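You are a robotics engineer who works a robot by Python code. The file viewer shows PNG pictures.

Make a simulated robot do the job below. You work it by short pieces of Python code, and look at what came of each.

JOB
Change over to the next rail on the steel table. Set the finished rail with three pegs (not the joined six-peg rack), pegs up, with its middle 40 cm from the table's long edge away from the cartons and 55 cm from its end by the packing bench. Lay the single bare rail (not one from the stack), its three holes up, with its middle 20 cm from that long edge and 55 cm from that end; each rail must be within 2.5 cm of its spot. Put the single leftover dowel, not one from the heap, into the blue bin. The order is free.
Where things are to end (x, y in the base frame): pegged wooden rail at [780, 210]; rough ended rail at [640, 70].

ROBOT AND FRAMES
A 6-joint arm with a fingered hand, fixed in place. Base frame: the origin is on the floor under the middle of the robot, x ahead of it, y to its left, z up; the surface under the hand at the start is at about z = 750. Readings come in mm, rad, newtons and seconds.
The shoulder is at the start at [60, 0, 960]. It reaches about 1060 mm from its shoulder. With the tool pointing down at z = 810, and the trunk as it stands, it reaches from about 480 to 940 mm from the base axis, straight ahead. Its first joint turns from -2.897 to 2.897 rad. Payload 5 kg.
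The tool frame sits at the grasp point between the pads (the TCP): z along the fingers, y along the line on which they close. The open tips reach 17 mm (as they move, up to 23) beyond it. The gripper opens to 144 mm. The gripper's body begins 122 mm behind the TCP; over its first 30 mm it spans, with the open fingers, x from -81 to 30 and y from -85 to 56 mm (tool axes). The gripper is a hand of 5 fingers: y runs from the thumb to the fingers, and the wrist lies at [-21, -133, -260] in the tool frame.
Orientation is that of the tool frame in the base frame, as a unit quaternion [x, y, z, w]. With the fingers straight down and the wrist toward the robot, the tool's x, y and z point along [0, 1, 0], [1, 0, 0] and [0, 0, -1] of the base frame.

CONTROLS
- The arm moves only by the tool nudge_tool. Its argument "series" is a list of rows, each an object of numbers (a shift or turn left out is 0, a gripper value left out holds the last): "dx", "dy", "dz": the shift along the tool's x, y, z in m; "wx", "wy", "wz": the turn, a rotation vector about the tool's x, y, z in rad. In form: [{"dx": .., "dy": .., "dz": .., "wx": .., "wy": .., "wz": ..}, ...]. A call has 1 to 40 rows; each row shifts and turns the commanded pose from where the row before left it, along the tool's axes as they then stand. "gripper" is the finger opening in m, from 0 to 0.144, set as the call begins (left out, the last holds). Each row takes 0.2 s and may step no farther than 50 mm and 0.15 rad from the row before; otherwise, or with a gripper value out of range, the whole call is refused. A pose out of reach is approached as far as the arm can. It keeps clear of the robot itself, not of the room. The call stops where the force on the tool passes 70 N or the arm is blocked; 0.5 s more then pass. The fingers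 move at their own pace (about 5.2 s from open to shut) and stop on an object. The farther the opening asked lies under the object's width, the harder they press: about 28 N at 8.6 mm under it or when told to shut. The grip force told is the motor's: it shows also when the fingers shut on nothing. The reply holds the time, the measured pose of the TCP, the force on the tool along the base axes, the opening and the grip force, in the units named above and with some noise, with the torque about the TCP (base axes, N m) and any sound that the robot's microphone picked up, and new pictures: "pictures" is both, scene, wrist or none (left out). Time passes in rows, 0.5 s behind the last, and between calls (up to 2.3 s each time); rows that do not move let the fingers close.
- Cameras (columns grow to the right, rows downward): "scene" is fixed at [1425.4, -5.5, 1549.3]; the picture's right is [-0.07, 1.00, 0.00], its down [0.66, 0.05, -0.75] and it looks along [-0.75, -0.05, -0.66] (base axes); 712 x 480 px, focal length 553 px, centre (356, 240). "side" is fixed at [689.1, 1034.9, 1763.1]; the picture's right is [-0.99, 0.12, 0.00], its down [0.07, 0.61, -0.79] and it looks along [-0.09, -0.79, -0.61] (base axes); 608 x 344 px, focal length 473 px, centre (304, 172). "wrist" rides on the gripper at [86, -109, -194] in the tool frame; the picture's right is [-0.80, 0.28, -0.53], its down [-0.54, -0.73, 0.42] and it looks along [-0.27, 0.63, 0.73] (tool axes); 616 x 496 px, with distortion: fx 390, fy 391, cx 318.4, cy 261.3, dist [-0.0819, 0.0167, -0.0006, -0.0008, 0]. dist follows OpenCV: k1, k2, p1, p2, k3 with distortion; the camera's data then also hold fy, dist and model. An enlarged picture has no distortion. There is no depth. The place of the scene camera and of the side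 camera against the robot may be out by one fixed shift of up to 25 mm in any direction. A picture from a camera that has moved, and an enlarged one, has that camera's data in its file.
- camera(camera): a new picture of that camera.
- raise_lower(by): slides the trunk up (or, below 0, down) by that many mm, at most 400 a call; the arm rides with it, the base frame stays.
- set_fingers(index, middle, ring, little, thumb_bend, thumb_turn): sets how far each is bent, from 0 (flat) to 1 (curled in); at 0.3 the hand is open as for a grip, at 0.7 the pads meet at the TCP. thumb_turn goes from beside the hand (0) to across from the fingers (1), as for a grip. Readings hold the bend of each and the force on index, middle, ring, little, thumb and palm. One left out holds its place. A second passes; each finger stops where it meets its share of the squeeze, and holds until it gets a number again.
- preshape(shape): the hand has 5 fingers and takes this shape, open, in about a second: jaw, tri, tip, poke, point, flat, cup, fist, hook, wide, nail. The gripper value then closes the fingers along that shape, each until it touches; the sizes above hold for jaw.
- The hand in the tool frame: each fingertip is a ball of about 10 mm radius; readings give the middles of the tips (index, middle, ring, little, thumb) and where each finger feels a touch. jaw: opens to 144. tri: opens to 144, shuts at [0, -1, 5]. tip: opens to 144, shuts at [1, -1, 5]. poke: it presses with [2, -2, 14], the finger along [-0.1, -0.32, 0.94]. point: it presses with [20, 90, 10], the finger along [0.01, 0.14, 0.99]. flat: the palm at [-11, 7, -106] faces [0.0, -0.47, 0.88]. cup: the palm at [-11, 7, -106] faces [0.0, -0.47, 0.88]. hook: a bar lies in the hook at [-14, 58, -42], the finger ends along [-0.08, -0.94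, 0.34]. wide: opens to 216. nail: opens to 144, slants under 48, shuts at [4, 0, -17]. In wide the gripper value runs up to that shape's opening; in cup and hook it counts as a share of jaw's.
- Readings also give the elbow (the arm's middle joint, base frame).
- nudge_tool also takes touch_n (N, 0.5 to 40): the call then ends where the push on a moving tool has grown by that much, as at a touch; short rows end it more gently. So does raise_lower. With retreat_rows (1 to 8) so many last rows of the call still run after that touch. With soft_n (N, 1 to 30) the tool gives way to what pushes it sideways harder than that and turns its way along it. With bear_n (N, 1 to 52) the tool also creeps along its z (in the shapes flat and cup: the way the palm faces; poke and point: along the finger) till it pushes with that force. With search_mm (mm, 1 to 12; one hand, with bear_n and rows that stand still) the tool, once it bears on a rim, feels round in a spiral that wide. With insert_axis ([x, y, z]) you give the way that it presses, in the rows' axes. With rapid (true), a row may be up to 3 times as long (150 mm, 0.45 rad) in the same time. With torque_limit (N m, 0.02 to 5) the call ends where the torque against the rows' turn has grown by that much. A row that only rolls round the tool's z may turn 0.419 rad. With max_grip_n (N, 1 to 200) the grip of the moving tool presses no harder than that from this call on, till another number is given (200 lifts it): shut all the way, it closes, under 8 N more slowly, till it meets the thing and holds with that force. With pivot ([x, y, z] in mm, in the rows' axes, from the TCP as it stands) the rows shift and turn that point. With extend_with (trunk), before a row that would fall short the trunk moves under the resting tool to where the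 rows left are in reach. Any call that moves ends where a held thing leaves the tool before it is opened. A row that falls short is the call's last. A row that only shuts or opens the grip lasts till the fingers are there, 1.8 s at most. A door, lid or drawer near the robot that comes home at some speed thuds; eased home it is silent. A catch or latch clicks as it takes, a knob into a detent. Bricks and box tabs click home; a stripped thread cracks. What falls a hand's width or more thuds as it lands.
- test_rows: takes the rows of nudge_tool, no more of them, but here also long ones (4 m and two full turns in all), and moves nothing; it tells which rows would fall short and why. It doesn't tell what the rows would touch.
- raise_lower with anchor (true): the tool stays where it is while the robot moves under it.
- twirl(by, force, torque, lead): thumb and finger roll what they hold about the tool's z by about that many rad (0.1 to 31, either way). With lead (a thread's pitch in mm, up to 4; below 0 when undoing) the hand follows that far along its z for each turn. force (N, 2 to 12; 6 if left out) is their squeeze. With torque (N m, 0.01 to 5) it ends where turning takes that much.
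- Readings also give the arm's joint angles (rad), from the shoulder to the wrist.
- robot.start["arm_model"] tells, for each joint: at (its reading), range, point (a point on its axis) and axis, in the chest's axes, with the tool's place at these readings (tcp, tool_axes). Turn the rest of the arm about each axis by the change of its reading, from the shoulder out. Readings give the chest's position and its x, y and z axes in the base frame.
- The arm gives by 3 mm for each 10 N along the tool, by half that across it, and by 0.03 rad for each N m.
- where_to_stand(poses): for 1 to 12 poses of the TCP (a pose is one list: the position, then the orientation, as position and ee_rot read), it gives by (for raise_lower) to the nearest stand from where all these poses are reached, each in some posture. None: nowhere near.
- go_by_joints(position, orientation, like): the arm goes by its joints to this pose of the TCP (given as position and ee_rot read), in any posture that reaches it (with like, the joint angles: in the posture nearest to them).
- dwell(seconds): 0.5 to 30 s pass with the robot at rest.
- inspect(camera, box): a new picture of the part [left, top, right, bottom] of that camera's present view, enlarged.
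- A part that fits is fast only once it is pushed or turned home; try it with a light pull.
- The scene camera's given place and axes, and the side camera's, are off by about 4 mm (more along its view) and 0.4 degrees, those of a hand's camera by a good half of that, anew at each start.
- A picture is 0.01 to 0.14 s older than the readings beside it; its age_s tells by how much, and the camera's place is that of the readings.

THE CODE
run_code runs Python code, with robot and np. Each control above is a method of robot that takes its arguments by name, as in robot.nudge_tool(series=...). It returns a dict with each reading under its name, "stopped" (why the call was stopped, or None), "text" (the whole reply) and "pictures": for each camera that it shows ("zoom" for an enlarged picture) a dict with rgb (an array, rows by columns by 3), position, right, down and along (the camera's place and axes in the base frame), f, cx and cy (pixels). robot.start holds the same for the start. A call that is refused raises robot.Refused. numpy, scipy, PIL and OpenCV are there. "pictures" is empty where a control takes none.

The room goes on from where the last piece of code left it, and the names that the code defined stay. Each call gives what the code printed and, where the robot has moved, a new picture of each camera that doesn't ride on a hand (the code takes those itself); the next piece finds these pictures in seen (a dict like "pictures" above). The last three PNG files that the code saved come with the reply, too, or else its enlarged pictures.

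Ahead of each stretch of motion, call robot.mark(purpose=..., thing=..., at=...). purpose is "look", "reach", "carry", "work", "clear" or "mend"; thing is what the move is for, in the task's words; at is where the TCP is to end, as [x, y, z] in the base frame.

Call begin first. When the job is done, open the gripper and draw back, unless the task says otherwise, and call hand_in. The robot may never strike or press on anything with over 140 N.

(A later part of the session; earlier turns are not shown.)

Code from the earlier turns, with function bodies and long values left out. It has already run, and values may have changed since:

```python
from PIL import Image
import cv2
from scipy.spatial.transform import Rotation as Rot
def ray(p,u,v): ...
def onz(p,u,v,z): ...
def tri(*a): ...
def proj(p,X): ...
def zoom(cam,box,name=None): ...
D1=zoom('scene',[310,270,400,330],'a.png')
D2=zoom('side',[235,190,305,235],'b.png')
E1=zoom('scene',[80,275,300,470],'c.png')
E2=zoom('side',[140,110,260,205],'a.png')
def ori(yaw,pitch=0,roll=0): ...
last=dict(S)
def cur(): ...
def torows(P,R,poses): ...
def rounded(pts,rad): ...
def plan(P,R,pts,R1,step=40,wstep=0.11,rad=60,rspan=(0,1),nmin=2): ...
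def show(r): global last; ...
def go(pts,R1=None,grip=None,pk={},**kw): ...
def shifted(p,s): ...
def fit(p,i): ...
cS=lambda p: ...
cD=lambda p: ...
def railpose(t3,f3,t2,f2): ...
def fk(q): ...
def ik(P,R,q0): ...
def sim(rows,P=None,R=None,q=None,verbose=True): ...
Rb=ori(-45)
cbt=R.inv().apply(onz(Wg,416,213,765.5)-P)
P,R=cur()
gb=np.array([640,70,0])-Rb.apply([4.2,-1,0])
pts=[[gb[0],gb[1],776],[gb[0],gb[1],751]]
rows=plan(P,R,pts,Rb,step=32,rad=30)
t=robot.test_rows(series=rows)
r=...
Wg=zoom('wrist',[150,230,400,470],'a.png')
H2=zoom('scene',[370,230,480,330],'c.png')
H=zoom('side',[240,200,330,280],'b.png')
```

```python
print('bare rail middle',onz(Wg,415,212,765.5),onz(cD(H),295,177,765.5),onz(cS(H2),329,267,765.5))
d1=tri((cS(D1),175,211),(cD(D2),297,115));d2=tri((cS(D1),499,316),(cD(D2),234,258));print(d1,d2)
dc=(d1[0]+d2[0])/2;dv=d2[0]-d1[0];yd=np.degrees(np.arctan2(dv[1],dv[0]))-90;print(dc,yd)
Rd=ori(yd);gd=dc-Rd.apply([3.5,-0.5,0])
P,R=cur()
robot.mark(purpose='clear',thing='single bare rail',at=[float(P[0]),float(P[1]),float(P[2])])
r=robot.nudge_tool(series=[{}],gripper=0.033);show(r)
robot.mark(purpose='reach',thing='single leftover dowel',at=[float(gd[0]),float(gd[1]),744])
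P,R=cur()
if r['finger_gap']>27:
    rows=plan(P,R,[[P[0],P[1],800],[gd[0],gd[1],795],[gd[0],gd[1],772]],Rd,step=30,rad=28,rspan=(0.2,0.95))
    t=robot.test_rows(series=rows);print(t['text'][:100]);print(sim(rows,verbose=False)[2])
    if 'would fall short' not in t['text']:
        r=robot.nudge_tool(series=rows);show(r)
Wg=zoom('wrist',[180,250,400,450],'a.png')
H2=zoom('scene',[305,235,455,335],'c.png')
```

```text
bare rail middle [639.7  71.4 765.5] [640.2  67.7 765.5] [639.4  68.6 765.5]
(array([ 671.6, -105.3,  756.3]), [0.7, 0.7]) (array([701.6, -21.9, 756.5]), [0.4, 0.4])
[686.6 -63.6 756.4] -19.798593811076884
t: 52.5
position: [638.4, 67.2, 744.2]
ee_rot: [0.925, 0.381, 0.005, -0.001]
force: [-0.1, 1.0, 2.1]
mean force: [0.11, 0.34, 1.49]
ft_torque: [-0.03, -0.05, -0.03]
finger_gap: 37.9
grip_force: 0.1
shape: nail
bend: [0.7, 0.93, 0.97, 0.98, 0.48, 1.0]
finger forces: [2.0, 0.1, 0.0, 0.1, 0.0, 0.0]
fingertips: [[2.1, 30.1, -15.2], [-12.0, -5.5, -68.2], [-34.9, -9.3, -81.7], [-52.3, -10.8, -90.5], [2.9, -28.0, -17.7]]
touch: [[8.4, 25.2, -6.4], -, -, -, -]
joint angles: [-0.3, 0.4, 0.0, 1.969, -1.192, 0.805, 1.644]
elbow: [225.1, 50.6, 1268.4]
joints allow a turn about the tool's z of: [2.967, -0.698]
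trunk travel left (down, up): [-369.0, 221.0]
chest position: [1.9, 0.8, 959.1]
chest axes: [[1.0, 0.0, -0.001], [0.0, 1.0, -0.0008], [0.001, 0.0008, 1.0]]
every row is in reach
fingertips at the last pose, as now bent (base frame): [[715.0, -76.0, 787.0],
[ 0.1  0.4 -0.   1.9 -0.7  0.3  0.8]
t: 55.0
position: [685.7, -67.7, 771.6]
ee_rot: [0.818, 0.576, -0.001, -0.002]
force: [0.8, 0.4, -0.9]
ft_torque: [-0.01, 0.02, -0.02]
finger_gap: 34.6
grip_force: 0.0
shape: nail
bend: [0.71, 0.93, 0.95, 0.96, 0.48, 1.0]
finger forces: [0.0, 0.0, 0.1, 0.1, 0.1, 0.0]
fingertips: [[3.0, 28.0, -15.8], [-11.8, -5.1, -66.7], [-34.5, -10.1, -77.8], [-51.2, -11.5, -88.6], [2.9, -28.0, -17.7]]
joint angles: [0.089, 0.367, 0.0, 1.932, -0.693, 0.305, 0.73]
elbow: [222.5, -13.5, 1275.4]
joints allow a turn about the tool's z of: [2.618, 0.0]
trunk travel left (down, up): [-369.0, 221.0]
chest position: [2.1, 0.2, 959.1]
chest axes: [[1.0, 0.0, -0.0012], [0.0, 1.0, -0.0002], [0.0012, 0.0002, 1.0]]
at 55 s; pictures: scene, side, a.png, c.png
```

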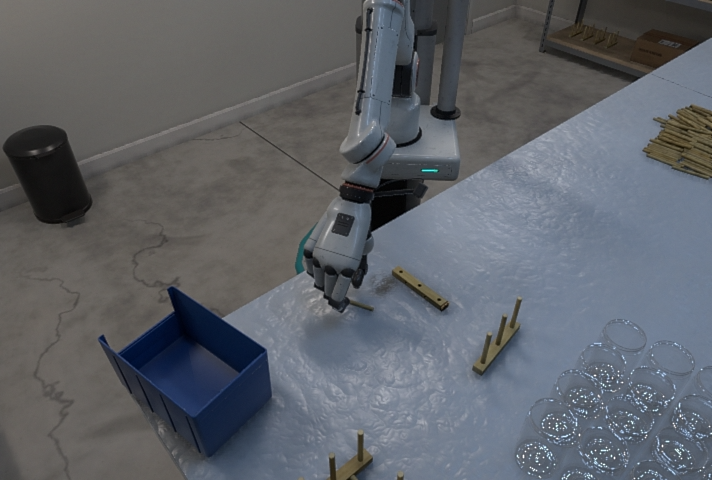

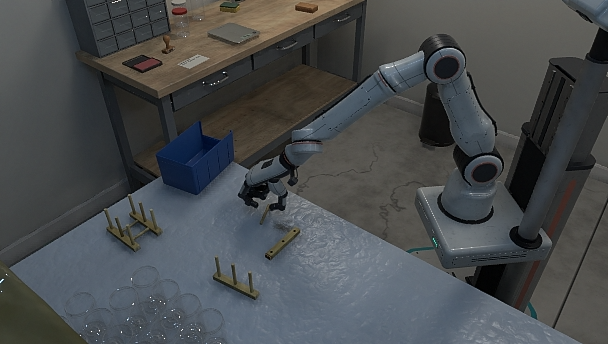

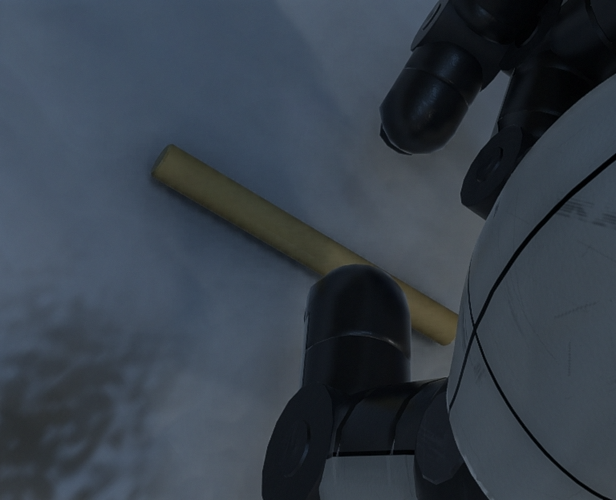

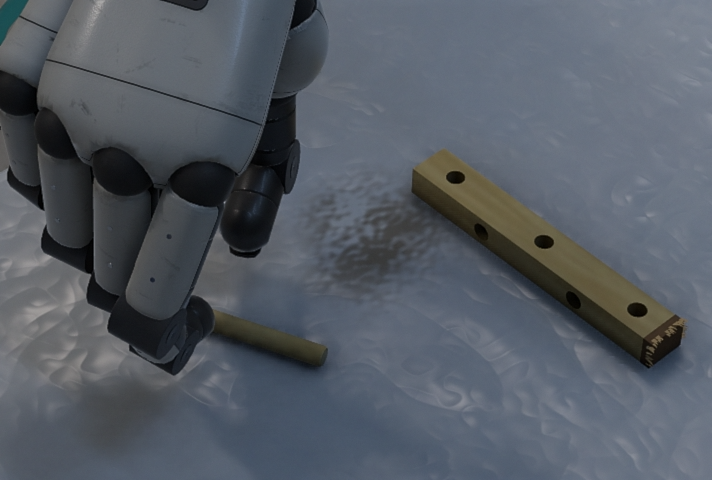

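```python
e1=onz(Wg,162,161,755.5);e2=onz(Wg,452,331,755.5);u=(e2-e1)/np.linalg.norm(e2-e1);dw=e1+44*u;print(e1,e2,dw,np.degrees(np.arctan2(-u[1],-u[0])))
dc2=(dw+dc)/2;gd=dc2-Rd.apply([3.5,-0.5,0]);print(gd)
rows=plan(*cur(),[[gd[0],gd[1],752],[gd[0],gd[1],743]],Rd,step=5,rad=5)
t=robot.test_rows(series=rows);print(t['text'][:100]);print(np.round(sim(rows,verbose=False)[2],2).tolist())
if 'would fall short' not in t['text']:
    r=robot.nudge_tool(series=rows,gripper=0.022,touch_n=2.5);show(r)
Wg=zoom('wrist',[180,250,400,450],'a.png')
H2=zoom('scene',[305,255,405,335],'c.png');H=zoom('side',[230,175,305,240],'b.png')
```

```text
[699.2 -19.5 755.5] [ 669.5 -103.3  755.5] [684.5 -60.9 755.5] 70.51519972354718
[684.8 -65.7 756. ]
every row is in reach
fingertips at the last pose, as now bent (base frame): [[713.0, -73.0, 758.0],
[0.08, 0.42, 0.0, 1.95, -0.89, 0.25, 0.97]
t: 57.6
position: [684.9, -65.2, 745.3]
ee_rot: [0.818, 0.576, 0.0, -0.001]
force: [-0.3, -0.5, 2.2]
ft_torque: [0.0, -0.01, 0.01]
finger_gap: 22.1
grip_force: 0.1
shape: nail
bend: [0.72, 0.93, 0.95, 0.96, 0.5, 1.0]
finger forces: [1.8, 0.0, 0.0, 0.0, 0.0, 0.0]
fingertips: [[2.8, 21.2, -15.8], [-11.8, -5.1, -66.7], [-34.8, -10.4, -79.4], [-51.2, -11.5, -88.6], [2.5, -21.7, -18.3]]
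touch: [[8.9, 16.3, -4.9], -, -, -, -]
joint angles: [0.084, 0.41, 0.0, 1.946, -0.848, 0.255, 0.918]
elbow: [238.2, -14.3, 1269.1]
joints allow a turn about the tool's z of: [3.665, 0.0]
trunk travel left (down, up): [-369.0, 221.0]
chest position: [2.1, 0.3, 959.0]
chest axes: [[1.0, 0.0001, -0.0011], [-0.0001, 1.0, -0.0003], [0.0011, 0.0003, 1.0]]
stopped in row 9: the force on the tool changed by as much as was asked; the commanded pose now lies on the row's line, as far along as the tool got
at 58 s; pictures: scene, side, a.png, c.png, b.png
```

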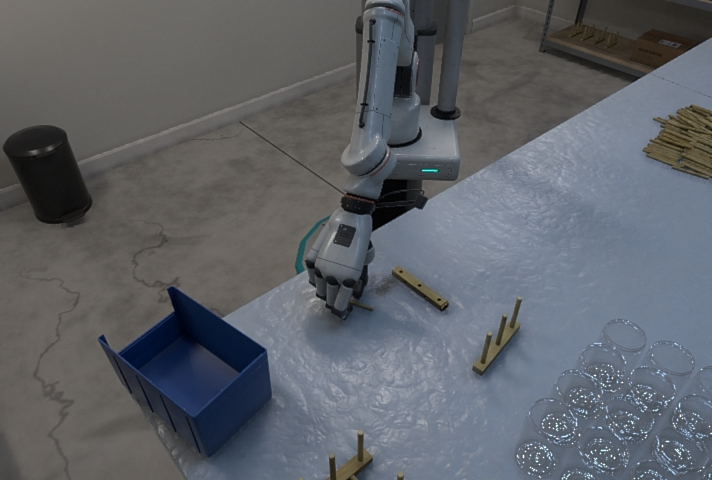

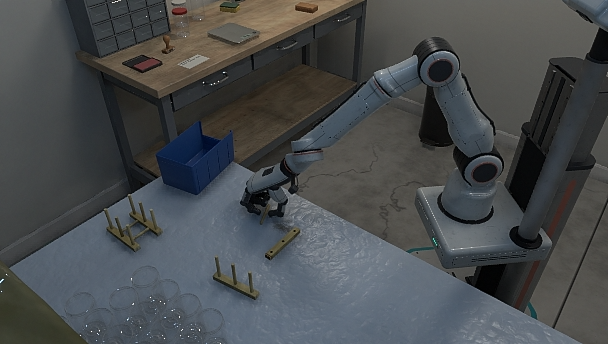

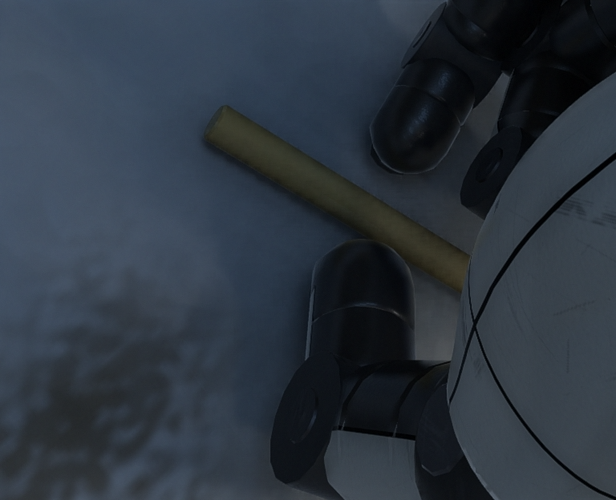

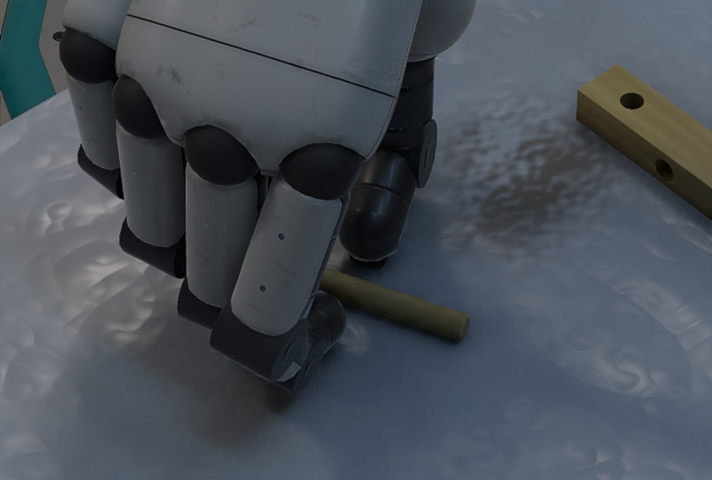

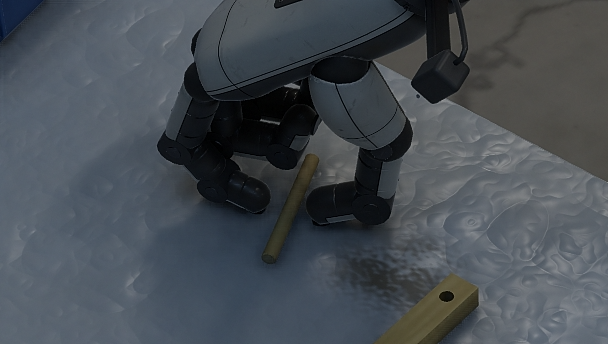

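```python
r=robot.nudge_tool(series=[{}]*2,bear_n=3);show(r)
r=robot.nudge_tool(series=[{}]*6,gripper=0.0,max_grip_n=5,bear_n=3);show(r)
Wg=zoom('wrist',[180,250,400,450],'a.png')
H2=zoom('scene',[305,255,405,335],'c.png');H=zoom('side',[230,175,305,240],'b.png')
```

```text
t: 58.4
position: [685.8, -66.3, 743.7]
ee_rot: [0.818, 0.576, 0.0, -0.001]
force: [0.7, 0.8, 2.7]
mean force: [0.58, 0.37, 1.88]
ft_torque: [-0.02, -0.07, 0.0]
finger_gap: 21.9
grip_force: 0.1
shape: nail
bend: [0.72, 0.93, 0.95, 0.96, 0.5, 1.0]
finger forces: [2.3, 0.0, 0.1, 0.1, 0.0, 0.1]
fingertips: [[4.6, 20.8, -16.2], [-11.8, -5.1, -66.7], [-34.8, -10.4, -79.4], [-51.2, -11.5, -88.6], [2.5, -21.7, -18.3]]
touch: [[9.6, 14.9, -4.6], -, -, -, -]
joint angles: [0.086, 0.412, 0.0, 1.946, -0.846, 0.253, 0.916]
elbow: [238.2, -14.3, 1269.1]
joints allow a turn about the tool's z of: [3.665, 0.0]
trunk travel left (down, up): [-369.0, 221.0]
chest position: [2.0, 0.3, 959.1]
chest axes: [[1.0, 0.0, -0.0011], [0.0, 1.0, -0.0003], [0.0011, 0.0003, 1.0]]
t: 60.8
position: [686.3, -66.3, 742.8]
ee_rot: [0.818, 0.576, 0.0, -0.001]
force: [-0.2, 0.5, 2.6]
mean force: [0.74, -0.45, 2.27]
ft_torque: [0.03, -0.01, -0.03]
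finger_gap: 3.0
grip_force: 5.1
shape: nail
bend: [0.75, 1.0, 1.0, 1.0, 0.54, 1.0]
finger forces: [6.1, 0.0, 0.0, 0.0, 3.7, 0.0]
fingertips: [[5.4, 9.3, -15.6], [-12.2, -4.3, -81.4], [-37.5, -7.4, -89.8], [-52.0, -9.5, -98.0], [3.3, -12.6, -18.2]]
touch: [[5.1, 2.2, -8.8], -, -, -, [3.5, -4.6, -13.4]]
joint angles: [0.084, 0.412, 0.0, 1.948, -0.85, 0.251, 0.922]
elbow: [238.2, -14.3, 1269.1]
joints allow a turn about the tool's z of: [3.665, 0.0]
trunk travel left (down, up): [-369.0, 221.0]
chest position: [2.0, 0.2, 959.1]
chest axes: [[1.0, 0.0, -0.0011], [0.0, 1.0, -0.0002], [0.0011, 0.0002, 1.0]]
at 61 s; pictures: scene, side, a.png, c.png, b.png
```

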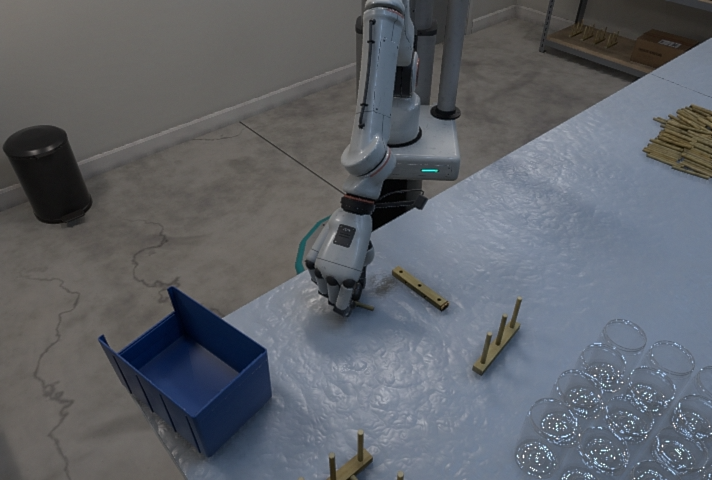

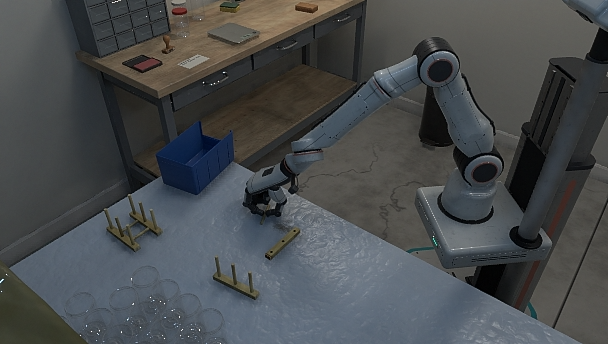

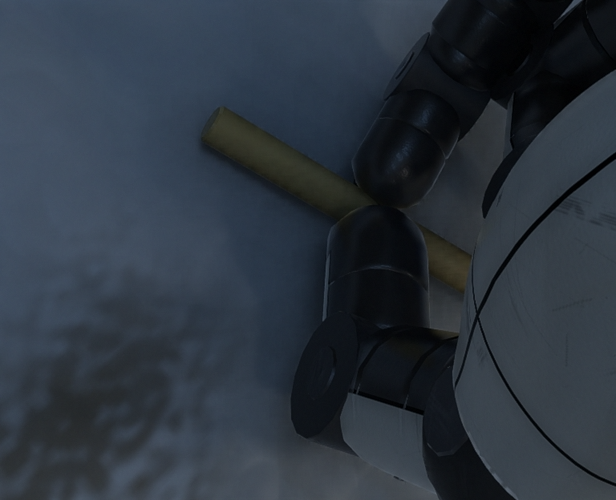

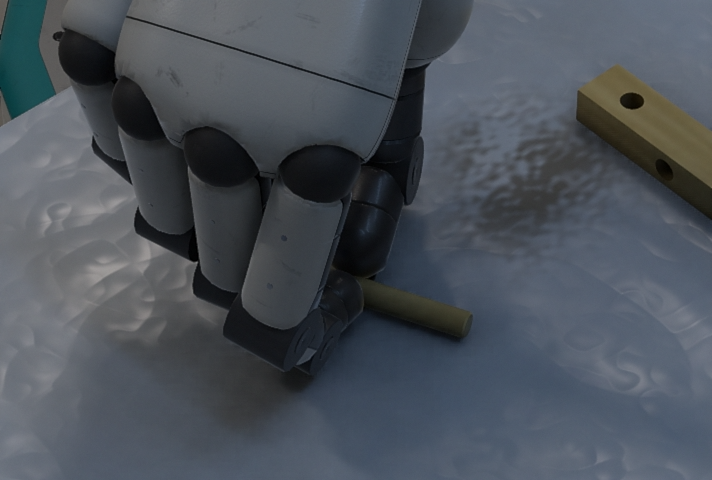

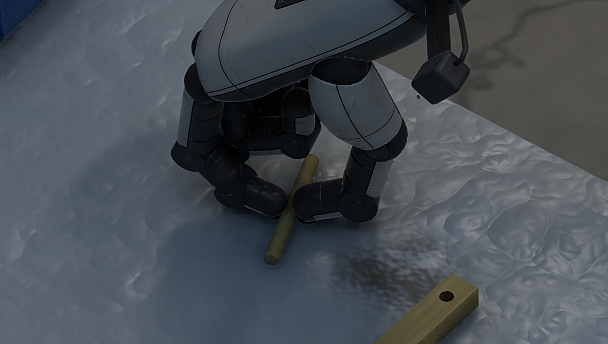

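```python
robot.mark(purpose='carry',thing='single leftover dowel',at=[900,-305,810])
r=robot.nudge_tool(series=[{'dz':-0.008}]*3);show(r)
Wg=zoom('wrist',[180,250,400,450],'a.png')
H2=zoom('scene',[305,245,405,335],'c.png');H=zoom('side',[230,170,305,240],'b.png')
```

```text
t: 61.7
position: [684.2, -65.8, 765.4]
ee_rot: [0.818, 0.575, 0.0, -0.001]
force: [-0.4, 0.1, 0.6]
ft_torque: [0.01, 0.0, 0.0]
finger_gap: 2.5
grip_force: 4.8
shape: nail
bend: [0.75, 1.0, 1.0, 1.0, 0.54, 1.0]
finger forces: [2.8, 0.0, 0.1, 0.1, 3.2, 0.1]
fingertips: [[5.4, 9.3, -15.6], [-12.2, -4.3, -81.4], [-37.0, -7.2, -90.7], [-52.0, -9.5, -98.0], [3.3, -12.6, -18.2]]
touch: [[1.7, 1.8, -9.7], -, -, -, [0.3, -4.8, -10.4]]
joint angles: [0.084, 0.372, 0.0, 1.943, -0.738, 0.293, 0.787]
elbow: [222.5, -15.1, 1276.4]
joints allow a turn about the tool's z of: [2.793, 0.0]
trunk travel left (down, up): [-369.0, 221.0]
chest position: [2.0, 0.3, 959.0]
chest axes: [[1.0, 0.0, -0.001], [0.0, 1.0, -0.0003], [0.001, 0.0003, 1.0]]
at 62 s; pictures: scene, side, a.png, c.png, b.png
```

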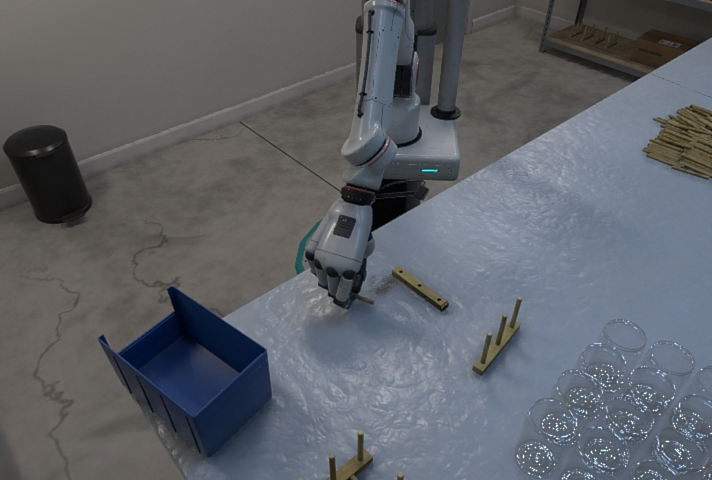

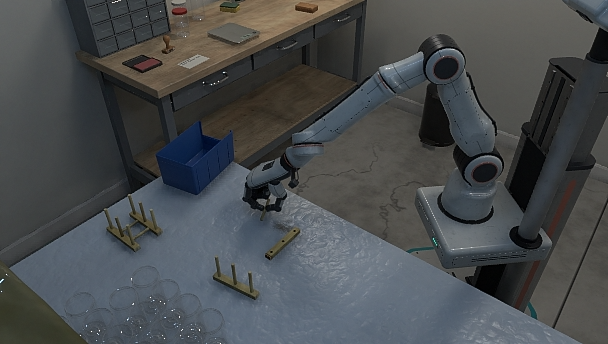

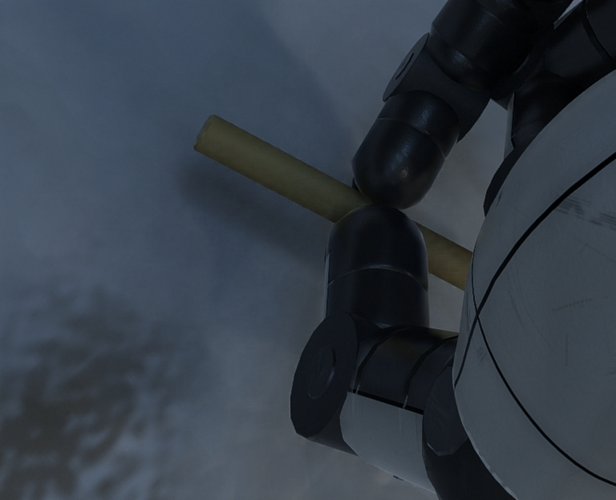

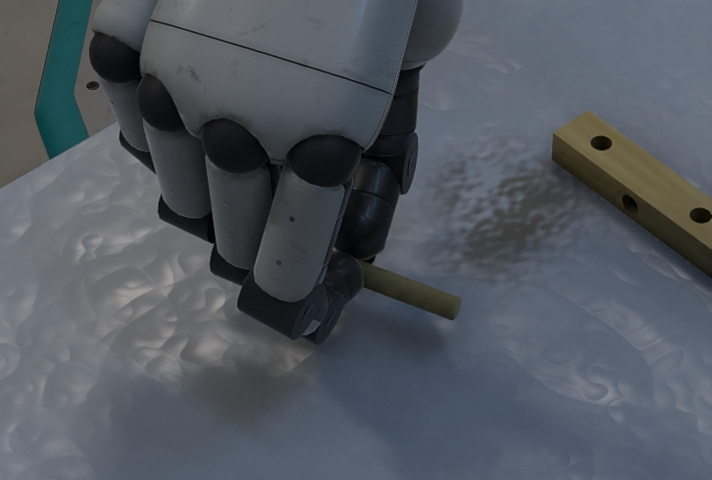

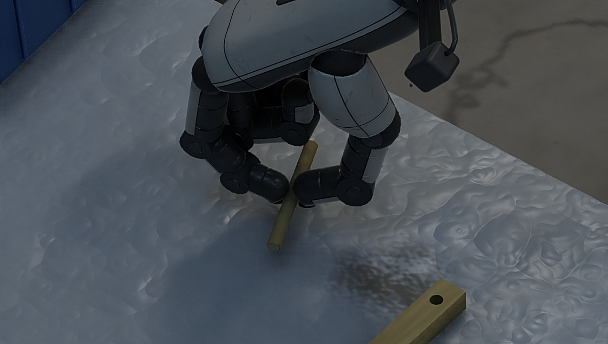

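```python
BC=[]
for n,a,b in [('c1',(543,184),(274,207)),('c2',(368,349),(144,162)),('c4',(133,156),(298,41)),('c3',(310,30),(419,75)),('b1',(558,300),(294,308)),('b2',(399,451),(173,266)),('lip',(180,191),(314,92))]:
    x=tri((cS(E1),*a),(cD(E2),*b));print(n,x);BC.append(x[0])
Hs=zoom('scene',[270,150,440,330]);Hd=zoom('side',[225,130,335,230]);Hw=robot.camera(camera='wrist')['pictures']['wrist']
caps=[((5,9,-16),(8,34,-20),10),((8,34,-20),(13,54,-37),12),((13,54,-37),(14,42,-82),13),
((3,-13,-18),(3,-42,-22),12),((3,-42,-22),(3,-48,-56),14),((3,-45,-68),(3,-32,-105),21),
((-12,-4,-81),(-13,5,-58),10),((-13,5,-58),(-14,32,-42),11),((-14,32,-42),(-12,44,-84),12),
((-37,-7,-90),(-37,2,-66),10),((-37,2,-66),(-38,26,-50),11),((-38,26,-50),(-37,40,-88),12),
((-52,-9,-98),(-56,0,-76),9),((-56,0,-76),(-60,20,-64),10),((-60,20,-64),(-60,32,-96),11),
((10,32,-92),(0,-25,-160),20),((-20,32,-95),(-20,-25,-160),22),((-55,22,-105),(-42,-25,-160),20),((-21,-40,-170),(-21,-133,-260),42)]
def overlay(p,name,P,R):
    im=p['rgb'].copy();im=np.clip(im.astype(float)*1.7,0,255).astype(np.uint8);m=np.zeros(im.shape[:2],np.uint8)
    for a,b,rr in caps:
        for t in np.linspace(0,1,12):
            X=P+R.apply(np.array(a)*(1-t)+np.array(b)*t);dz=(X-p['position'])@p['along']
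            if dz<40: continue
            uv=proj(p,X);cv2.circle(m,(int(uv[0]),int(uv[1])),int(rr*p['f']/dz),255,-1)
    cs,_=cv2.findContours(m,cv2.RETR_LIST,cv2.CHAIN_APPROX_NONE);cv2.drawContours(im,cs,-1,(255,0,0),1)
    Image.fromarray(im).save(name)
P,R=cur();overlay(cS(Hs),'a.png',P,R);overlay(cD(Hd),'b.png',P,R);overlay(Hw,'c.png',P,R)
```

```text
c1 (array([ 904.5, -179.8,  876. ]), [1.3, 1.3])
c2 (array([1025.4, -256.4,  878. ]), [0.1, 0.1])
c4 (array([ 900.6, -446.3,  879. ]), [1.1, 1.1])
c3 (array([ 781.5, -370.5,  878. ]), [1.8, 1.8])
b1 (array([ 905.9, -183.7,  754.1]), [1.7, 1.7])
b2 (array([1022.2, -261.5,  753.9]), [0.5, 0.5])
lip (array([ 890.1, -433.7,  828. ]), [0.6, 0.6])
at 62 s; pictures: a.png, b.png, c.png
```

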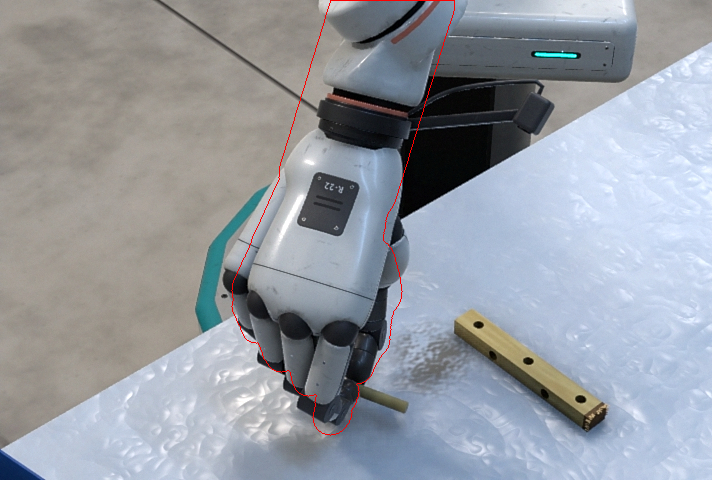

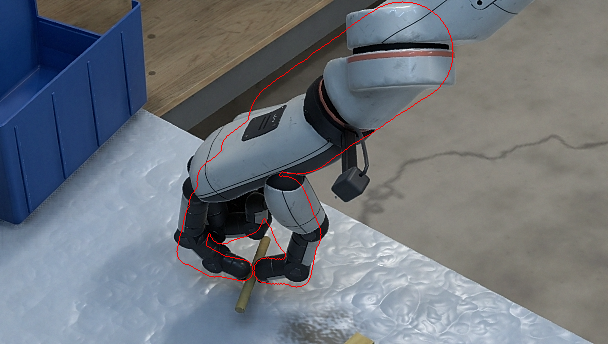

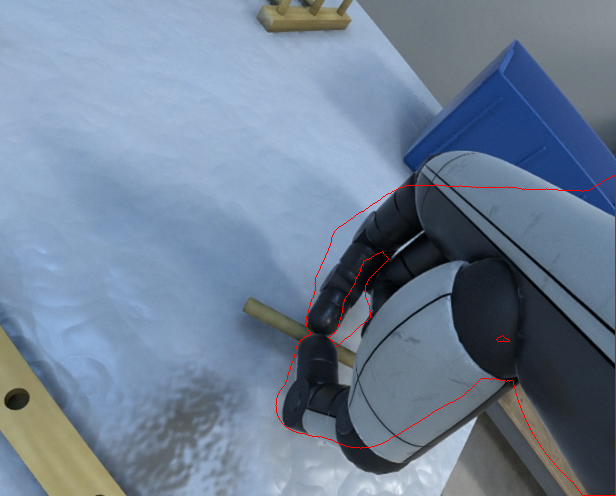

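```python
P,R=cur()
def tt(n,*a):
    x=tri(*a);print(n,R.inv().apply(x[0]-P),x[1])
s_,d_=cS(Hs),cD(Hd)
tt('iMCP',(s_,338,337),(d_,196,188))
tt('iPIP',(s_,322,412),(d_,189,240),(Hw,380,222))
tt('iDIP',(d_,213,262),(Hw,347,275))
tt('tIP',(d_,297,268),(Hw,309,405))
tt('tMCP',(d_,311,224),(Hw,380,420),(s_,380,282))
tt('tCMC',(d_,285,184),(Hw,505,320))
for n,uv in [('mMCP',(294,328)),('rMCP',(258,306)),('lMCP',(237,280)),('mPIP',(303,390)),('rPIP',(275,362)),('lPIP',(262,335))]:
    print(n,[R.inv().apply(onz(s_,*uv,P[2]+h)-P) for h in ((95,105) if 'MCP' in n else (45,55,65))])
```

```text
iMCP [  13.9   44.2 -110.1] [2.3, 2.3]
iPIP [  9.9  60.1 -51. ] [2.2, 5.7, 5.7]
iDIP [  6.5  37.2 -25.4] [3.2, 3.2]
tIP [  3.  -42.4 -27.2] [0.1, 0.1]
tMCP [  0.2 -53.9 -75.5] [3.3, 2.6, 5.8]
tCMC [  13.6  -39.9 -136.8] [3.7, 3.7]
mMCP [array([-21.4,  36.8, -95.1]), array([ -16.7,   45.9, -105.1])]
rMCP [array([-53.7,  27.3, -95.1]), array([ -48.5,   36.5, -105.1])]
lMCP [array([-79.3,   9.5, -95.1]), array([ -73.8,   18.9, -105.1])]
mPIP [array([-12.3,  44.7, -45.1]), array([ -8.1,  53.1, -55.1]), array([ -3.8,  61.4, -65.1])]
rPIP [array([-42.3,  28.2, -45.1]), array([-37.6,  36.7, -55.1]), array([-33. ,  45.3, -65.1])]
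lPIP [array([-63. ,   7.5, -45.1]), array([-58.1,  16.3, -55.1]), array([-53.2,  25.2, -65.1])]
at 62 s; pictures: none, as the robot has not moved
```

```python
def mkcaps(o):
  return [((5,9+o,-16),(7,37+o,-25),10),((7,37+o,-25),(10,57+o*.6,-50),12),((10,57+o*.6,-50),(12,44,-108),14),
((3,-13-o,-18),(3,-42-o,-27),13),((3,-42-o,-27),(2,-54-o*.6,-74),14),((2,-52-o*.6,-80),(8,-45,-105),19),((8,-45,-105),(12,-40,-134),19),
((-12,-4,-81),(-13,5,-58),10),((-13,5,-58),(-12,48,-48),12),((-12,48,-48),(-15,47,-108),13),
((-37,-7,-90),(-37,2,-66),10),((-37,2,-66),(-38,35,-53),12),((-38,35,-53),(-44,40,-110),13),
((-52,-9,-98),(-56,0,-76),9),((-56,0,-76),(-55,23,-63),12),((-55,23,-63),(-68,28,-114),13),
((12,44,-108),(0,-45,-165),19),((-20,44,-112),(-20,-45,-165),22),((-64,26,-116),(-48,-45,-160),19),((-21,-55,-175),(-21,-133,-260),42),
((86,-109,-194),(0,-75,-190),25),((-41,-1,-12),(49,-1,-12),5)]
caps=mkcaps(0);overlay(cS(Hs),'a.png',P,R);overlay(cD(Hd),'b.png',P,R)
def spheres(o):
    X=[];rr=[]
    for a,b,r_ in mkcaps(o):
        for t in np.linspace(0,1,8): X.append(np.array(a)*(1-t)+np.array(b)*t);rr.append(r_)
    return np.array(X),np.array(rr)
SX,SR=spheres(8)
bc=np.mean(BC[:4],axis=0);bl=(BC[0]+BC[1]-BC[2]-BC[3])[:2];HL=np.linalg.norm(bl)/4;bl/=np.linalg.norm(bl);bn=np.array([bl[1],-bl[0]]);HW=((BC[1]+BC[2]-BC[0]-BC[3])[:2]@bn)/4
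print(bc,bl,bn,HL,HW)
def clear(P,R):
    X=P+R.apply(SX);a=(X[:,:2]-bc[:2])@bl;b=(X[:,:2]-bc[:2])@bn;z=X[:,2]
    def box(ca,cb,ha,hb,top):
        q=np.stack([abs(a-ca)-ha,abs(b-cb)-hb,z-top],1);return np.linalg.norm(np.maximum(q,0),axis=1)+np.minimum(q.max(1),0)
    d=np.min([box(0,HW-1,HL,2.5,879),box(0,-HW+1,HL,2.5,879),box(HL-1,0,2.5,HW,879),box(-HL+10,0,6,HW,830)],0)
    return (d-SR).min()
q0=np.array(last['joint angles'])
print([ (round(float(np.linalg.norm(fk(np.r_[q0[:3],e,q0[4:]])[2][4]-fk(q0)[2][1])),1),e) for e in (0.1,0.3,0.5,0.7)])
res=[]
for yw in range(-130,70,15):
  for tl in (0,5,10,15,20,25):
    for sd_ in (-30,-15,0,15,30):
      Rx=Rot.from_rotvec(np.r_[bn,0]*np.radians(sd_))*Rot.from_rotvec(-np.r_[bl,0]*np.radians(tl))*ori(yw)
      best=None
      for z in range(870,755,-10):
        bb=None
        for a in range(-60,61,15):
          for b in range(-40,41,4):
            p=np.r_[bc[:2]+a*bl+b*bn,z];w=p+Rx.apply([-21,-133,-260]);dw_=np.hypot(w[0]-60,w[1])
            if dw_>752: continue
            cl=clear(p,Rx)
            if cl>=9 and (bb is None or cl>bb[0]): bb=(round(cl,1),a,b,z,round(dw_),round(w[2]))
        if bb is None: break
        best=bb
      if best: res.append((best[3],yw,tl,sd_,best))
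res.sort()
for yw in range(-130,70,15):
    for x in [x for x in res if x[1]==yw][:3]: print(x)
```

```text
[ 903.  -313.2  877.7] [0.5 0.8] [ 0.8 -0.5] 113.54135054580034 71.08810123830617
[(767.0, 0.1), (767.2, 0.3), (759.7, 0.5), (744.8, 0.7)]
(860, -100, 25, 15, (np.float64(9.5), -60, 20, 860, 748, 1088))
(860, -100, 25, 30, (np.float64(9.8), -60, 32, 860, 747, 1095))
(870, -100, 20, 15, (np.float64(12.8), -60, 4, 870, 750, 1112))
(840, -85, 15, 15, (np.float64(9.1), -60, 12, 840, 746, 1082))
(840, -85, 15, 30, (np.float64(9.8), -60, 16, 840, 738, 1081))
(840, -85, 20, 0, (np.float64(11.5), -60, 16, 840, 748, 1051))
(840, -70, 15, 0, (np.float64(9.1), -15, 12, 840, 749, 1060))
(850, -70, 5, 15, (np.float64(9.3), -45, 0, 850, 751, 1107))
(850, -70, 10, 0, (np.float64(11.7), -60, 8, 850, 750, 1085))
(860, -55, 5, 0, (np.float64(10.5), -60, 4, 860, 747, 1108))
(860, -55, 5, 15, (np.float64(9.8), -60, 4, 860, 735, 1107))
(860, -55, 5, 30, (np.float64(9.3), -60, 0, 860, 725, 1090))
(860, -40, 15, 0, (np.float64(9.9), -60, 16, 860, 709, 1076))
(860, -40, 15, 15, (np.float64(9.4), -60, 16, 860, 700, 1068))
(860, -40, 20, 0, (np.float64(10.1), 45, 24, 860, 726, 1058))
(860, -25, 5, 15, (np.float64(9.1), 45, 8, 860, 748, 1089))
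(860, -25, 10, 0, (np.float64(9.5), 45, 12, 860, 746, 1094))
(860, -25, 10, 15, (np.float64(9.0), 45, 12, 860, 732, 1076))
(850, -10, 10, 0, (np.float64(9.4), -60, 12, 850, 735, 1086))
(860, -10, 5, 0, (np.float64(12.5), -60, 8, 860, 752, 1109))
(860, -10, 5, 15, (np.float64(11.0), 0, 8, 860, 752, 1082))
(840, 5, 15, -30, (np.float64(11.4), -60, 12, 840, 752, 1086))
(840, 5, 15, -15, (np.float64(10.3), -15, 16, 840, 752, 1085))
(840, 5, 15, 0, (np.float64(11.0), -60, 16, 840, 738, 1067))
(830, 20, 20, -30, (np.float64(10.3), -60, 8, 830, 751, 1082))
(830, 20, 20, -15, (np.float64(13.0), -45, 16, 830, 751, 1076))
(830, 20, 20, 0, (np.float64(11.1), -30, 20, 830, 751, 1053))
(830, 35, 25, -15, (np.float64(11.2), -30, 4, 830, 751, 1079))
(840, 35, 25, -30, (np.float64(12.0), -60, -4, 840, 748, 1099))
(840, 35, 25, 0, (np.float64(12.6), 0, 8, 840, 751, 1063))
at 62 s; pictures: a.png, b.png
```

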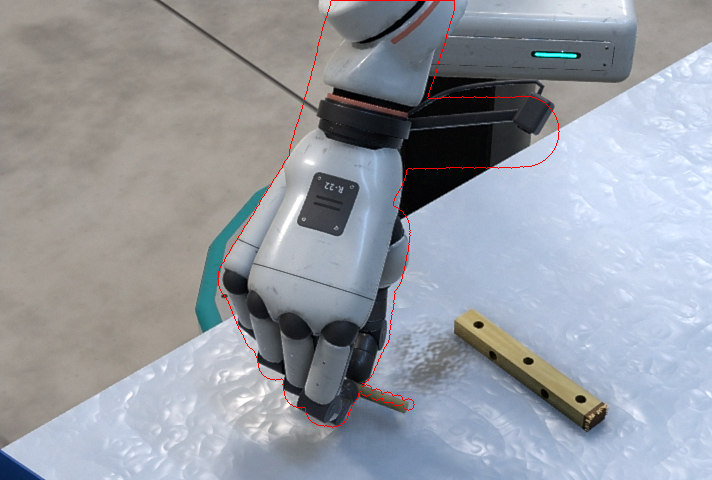

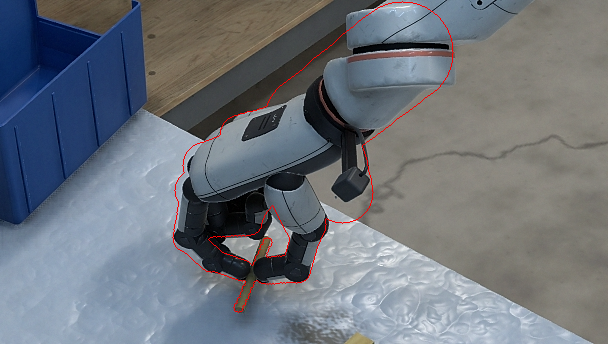

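```python
from scipy.optimize import differential_evolution
SX,SR=spheres(6)
def pose(x):
    yw,tl,sd_,a,b,z=x
    return np.r_[bc[:2]+a*bl+b*bn,z],Rot.from_rotvec(np.r_[bn,0]*np.radians(sd_))*Rot.from_rotvec(-np.r_[bl,0]*np.radians(tl))*ori(yw)
def cost(x):
    p,Rx=pose(x);w=p+Rx.apply([-21,-133,-260])
    return (p+Rx.apply([4,-1,-12]))[2]+20*max(0,8.5-clear(p,Rx))+10*max(0,np.hypot(w[0]-60,w[1])-754)+0.1*abs(x[0]+20)+0.1*abs(x[2])
sol=[]
for yb in ((-10,45),(-95,-50)):
    o=differential_evolution(cost,[yb,(0,32),(-25,25),(-40,40),(-30,40),(780,870)],seed=1,maxiter=150,tol=1e-6,polish=False)
    p,Rx=pose(o.x);print(o.x,p,clear(p,Rx),'dowel ends',p+Rx.apply([-41,-1,-12]),p+Rx.apply([49,-1,-12]),[round(clear(p+[0,0,h],Rx),1) for h in range(0,90,10)]);sol.append(o.x)
```

```text
[ 32.2  27.8  -9.7 -34.7  27.  809.1] [ 906.7 -357.   809.1] 8.501434087491738 dowel ends [ 922.2 -382.7  839.5] [ 878.4 -317.5  795.5] [np.float64(8.5), np.float64(8.6), np.float64(8.6), np.float64(8.6), np.float64(8.7), np.float64(12.2), np.float64(19.6), np.float64(28.4), np.float64(36.8)]
[-81.8  24.4 -10.4 -39.4  25.3 818.8] [ 902.7 -360.   818.8] 8.506823376321329 dowel ends [ 860.2 -363.7  821.5] [ 946.4 -344.1  838.3] [np.float64(8.5), np.float64(8.7), np.float64(9.4), np.float64(9.4), np.float64(9.4), np.float64(12.1), np.float64(19.1), np.float64(27.6), np.float64(36.9)]
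at 62 s; pictures: none, as the robot has not moved
```

```python
pB,RB=pose(sol[0])
r=robot.raise_lower(by=120);show(r)
dzT=r['chest position'][2]-960.3
P,R=cur()
rowsC=plan(P,R,[[790,-170,945],[pB[0],pB[1],945],[pB[0],pB[1],895]],RB,step=32,wstep=0.11,rad=45,rspan=(0.1,0.85))
Pq=P.copy();Rq=R;q=np.array(last['joint angles'])
for rw in rowsC:
    p_,Rq,q=sim([rw],Pq-[0,0,dzT],Rq,q,verbose=False);Pq=p_+[0,0,dzT]
    print(Pq,np.round(q,2).tolist(),round(clear(Pq,Rq),1))
print(robot.test_rows(series=rowsC+torows(Pq,Rq,[(pB,RB)]))['text'])
Wg=zoom('wrist',[180,250,400,450],'a.png')
```

```text
t: 63.8
position: [686.1, -66.4, 885.0]
ee_rot: [0.818, 0.575, -0.001, -0.002]
force: [0.1, -0.4, 0.8]
ft_torque: [0.0, -0.01, -0.02]
finger_gap: 2.3
grip_force: 5.3
shape: nail
bend: [0.75, 1.0, 1.0, 1.0, 0.55, 1.0]
finger forces: [3.8, 0.0, 0.0, 0.0, 3.9, 0.1]
fingertips: [[5.4, 9.3, -15.6], [-12.2, -4.3, -81.4], [-37.0, -7.2, -90.7], [-52.0, -9.5, -98.0], [3.3, -12.6, -18.2]]
touch: [[1.1, 1.8, -9.9], -, -, -, [1.8, -5.1, -11.3]]
joint angles: [0.084, 0.374, 0.0, 1.941, -0.735, 0.295, 0.782]
elbow: [224.7, -12.7, 1393.1]
trunk travel left (down, up): [-489.0, 101.0]
chest position: [1.5, 1.1, 1079.5]
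chest axes: [[1.0, 0.0, -0.0012], [0.0, 1.0, -0.0003], [0.0012, 0.0003, 1.0]]
[691.1 -71.3 887.9] [0.09, 0.39, -0.0, 1.91, -0.7, 0.3, 0.73] 175.4
[698.7 -79.  892.3] [0.1, 0.4, -0.0, 1.88, -0.64, 0.32, 0.66] 166.8
[709.1 -89.3 898.3] [0.12, 0.42, -0.0, 1.84, -0.57, 0.34, 0.56] 155.9
[ 721.8 -102.   905.6] [0.14, 0.43, -0.0, 1.79, -0.49, 0.34, 0.43] 145.2
[ 736.8 -116.9  914.3] [0.17, 0.46, 0.0, 1.74, -0.4, 0.34, 0.24] 135.5
[ 753.6 -133.7  924. ] [0.19, 0.48, 0.0, 1.68, -0.28, 0.34, 0.02] 124.1
[ 771.8 -152.4  934. ] [0.22, 0.52, 0.0, 1.61, -0.14, 0.35, -0.23] 112.1
[ 790.3 -174.4  941.3] [0.25, 0.56, 0.0, 1.53, 0.0, 0.37, -0.5] 100.8
[ 808.1 -199.2  944.7] [0.29, 0.61, 0.0, 1.44, 0.15, 0.39, -0.78] 90.4
[ 824.6 -225.5  945. ] [0.32, 0.67, 0.0, 1.36, 0.28, 0.43, -1.04] 79.5
[ 840.9 -251.6  945. ] [0.36, 0.73, 0.0, 1.26, 0.37, 0.49, -1.27] 71.4
[ 856.6 -276.7  945. ] [0.39, 0.8, 0.0, 1.14, 0.42, 0.56, -1.47] 59.3
[ 871.4 -300.5  945. ] [0.42, 0.88, 0.0, 1.02, 0.44, 0.64, -1.62] 50.9
[ 885.  -322.2  944.9] [0.45, 0.96, 0.0, 0.88, 0.43, 0.73, -1.74] 50.0
[ 896.9 -341.2  941.2] [0.47, 1.06, 0.0, 0.72, 0.4, 0.82, -1.8] 53.5
[ 904.9 -354.   929.4] [0.48, 1.15, 0.0, 0.58, 0.36, 0.87, -1.79] 54.0
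[ 906.7 -357.   914.3] [0.48, 1.18, 0.0, 0.56, 0.37, 0.86, -1.8] 48.9
[ 906.7 -357.   902.6] [0.48, 1.19, 0.0, 0.57, 0.39, 0.84, -1.81] 45.3
[ 906.7 -357.   895. ] [0.48, 1.2, 0.0, 0.58, 0.41, 0.83, -1.82] 41.8
every row is in reach
fingertips at the last pose, as now bent (base frame): [[907.0, -341.0, 823.0], [883.0, -337.0, 888.0], [889.0, -352.0, 908.0], [893.0, -362.0, 922.0], [888.0, -355.0, 825.0]]
at 64 s; pictures: scene, side, a.png
```

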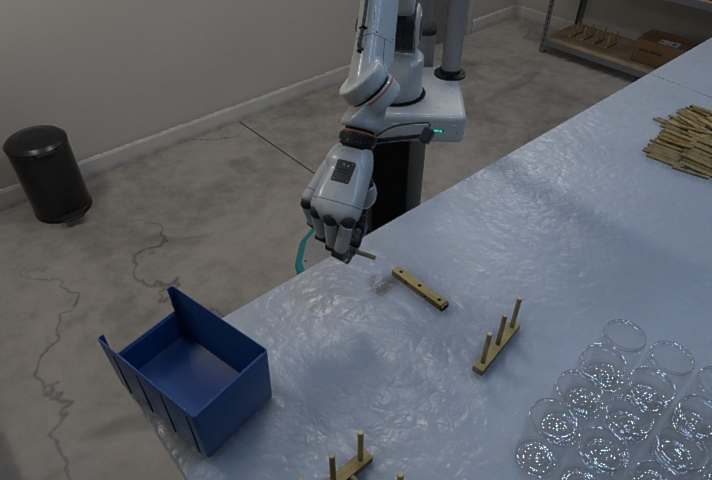

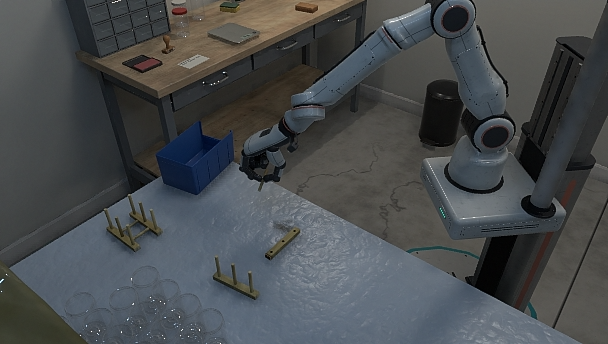

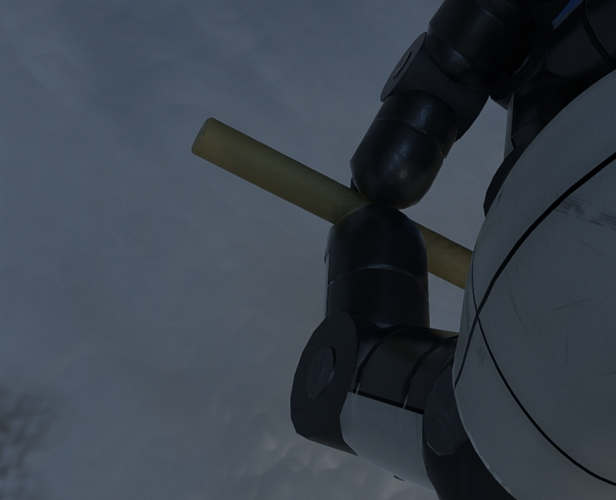

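```python
robot.mark(purpose='carry',thing='single leftover dowel',at=list(map(float,pB)))
r=robot.nudge_tool(series=rowsC,pictures='wrist');show(r)
Wn=r['pictures']['wrist'];P,R=cur()
def drawbin(p,name,gain=1.6):
    im=np.clip(p['rgb'].astype(float)*gain,0,255).astype(np.uint8)
    for i in range(4):
        for t in np.linspace(0,1,25):
            X=BC[i]*(1-t)+BC[(i+1)%4]*t
            if (X-p['position'])@p['along']>50:
                uv=proj(p,X)
                if abs(uv).max()<2000: cv2.circle(im,(int(round(uv[0])),int(round(uv[1]))),1,(255,255,0),-1)
    Image.fromarray(im).save(name)
drawbin(Wn,'a.png')
Hs=zoom('scene',[60,220,310,465]);Hd=zoom('side',[135,70,285,205])
overlay(cS(Hs),'b.png',P,R);overlay(cD(Hd),'c.png',P,R)
```

```text
t: 68.6
position: [905.6, -354.9, 897.9]
ee_rot: [0.45, 0.855, -0.101, 0.237]
force: [0.7, -0.4, 0.5]
ft_torque: [0.02, -0.01, 0.01]
finger_gap: 2.3
grip_force: 4.7
shape: nail
bend: [0.75, 1.0, 1.0, 1.0, 0.55, 1.0]
finger forces: [4.0, 0.1, 0.0, 0.0, 4.0, 0.0]
fingertips: [[5.4, 9.3, -15.6], [-12.2, -4.3, -81.4], [-37.0, -7.2, -90.7], [-52.0, -9.5, -98.0], [3.3, -12.6, -18.2]]
touch: [[0.7, 1.6, -9.3], -, -, -, [1.7, -5.4, -11.0]]
joint angles: [0.482, 1.159, 0.0, 0.642, 0.436, 0.791, -1.836]
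elbow: [359.6, -156.1, 1186.0]
joints allow a turn about the tool's z of: [0.524, 0.0]
trunk travel left (down, up): [-489.0, 101.0]
chest position: [3.0, -0.7, 1080.5]
chest axes: [[1.0, 0.0, -0.0019], [0.0, 1.0, 0.0006], [0.0019, -0.0006, 1.0]]
at 69 s; pictures: scene, side, a.png, b.png, c.png
```

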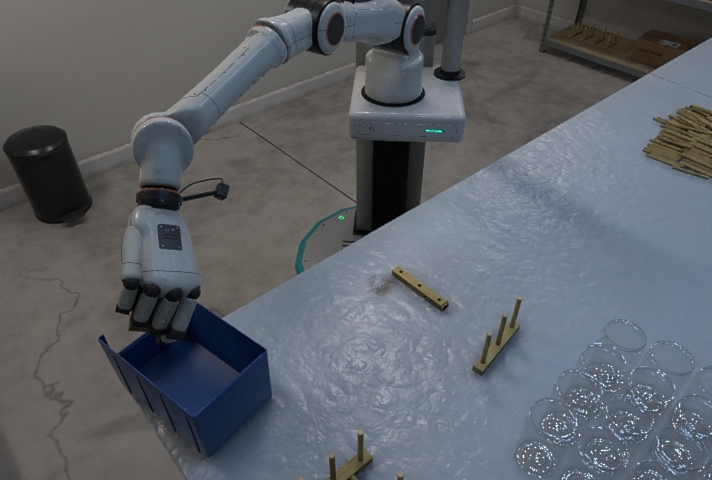

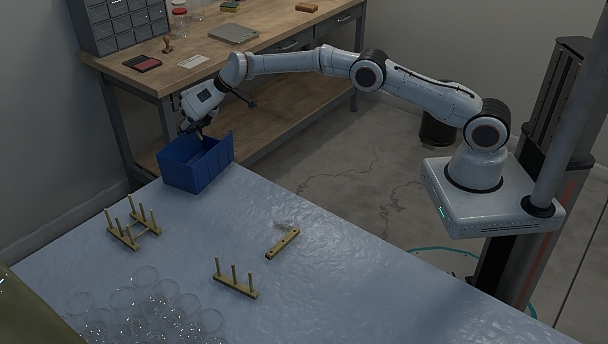

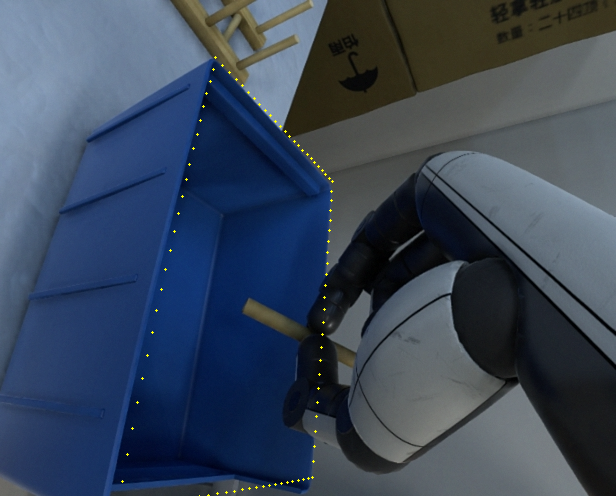

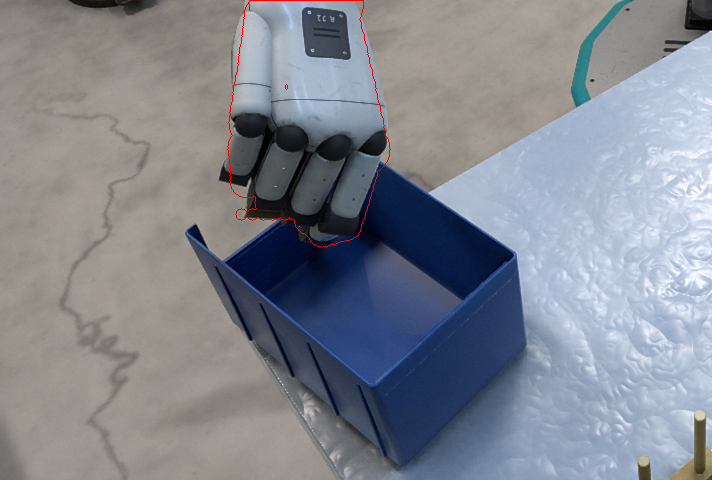

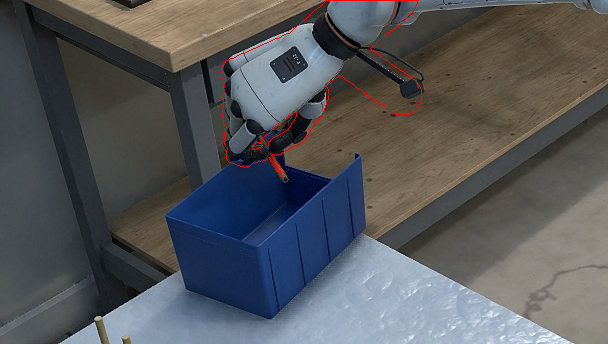

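```python
tgt=pB+np.r_[-2*bn,0];tgt[2]=813
r=go([tgt],RB,pk=dict(step=15),touch_n=2.5,pictures='wrist')
drawbin(r['pictures']['wrist'],'a.png')
Hs=zoom('scene',[60,220,310,465],'b.png');Hd=zoom('side',[135,70,285,205],'c.png')
```

```text
t: 72.4
position: [906.2, -358.3, 811.9]
ee_rot: [0.449, 0.857, -0.098, 0.233]
force: [0.2, 0.0, 0.3]
ft_torque: [0.02, -0.01, 0.02]
finger_gap: 2.3
grip_force: 5.0
shape: nail
bend: [0.75, 1.0, 1.0, 1.0, 0.55, 1.0]
finger forces: [3.9, 0.0, 0.0, 0.0, 4.0, 0.0]
fingertips: [[5.4, 9.3, -15.6], [-12.2, -4.3, -81.4], [-37.0, -7.2, -90.7], [-52.0, -9.5, -98.0], [3.3, -12.6, -18.2]]
touch: [[1.0, 2.0, -9.7], -, -, -, [2.1, -4.8, -10.7]]
joint angles: [0.487, 1.285, 0.0, 0.62, 0.553, 0.71, -1.93]
elbow: [370.0, -162.3, 1142.7]
joints allow a turn about the tool's z of: [0.349, 0.0]
trunk travel left (down, up): [-489.0, 101.0]
chest position: [3.1, -0.8, 1080.5]
chest axes: [[1.0, 0.0, -0.0019], [0.0, 1.0, 0.0007], [0.0019, -0.0007, 1.0]]
at 72 s; pictures: scene, side, a.png, b.png, c.png
```

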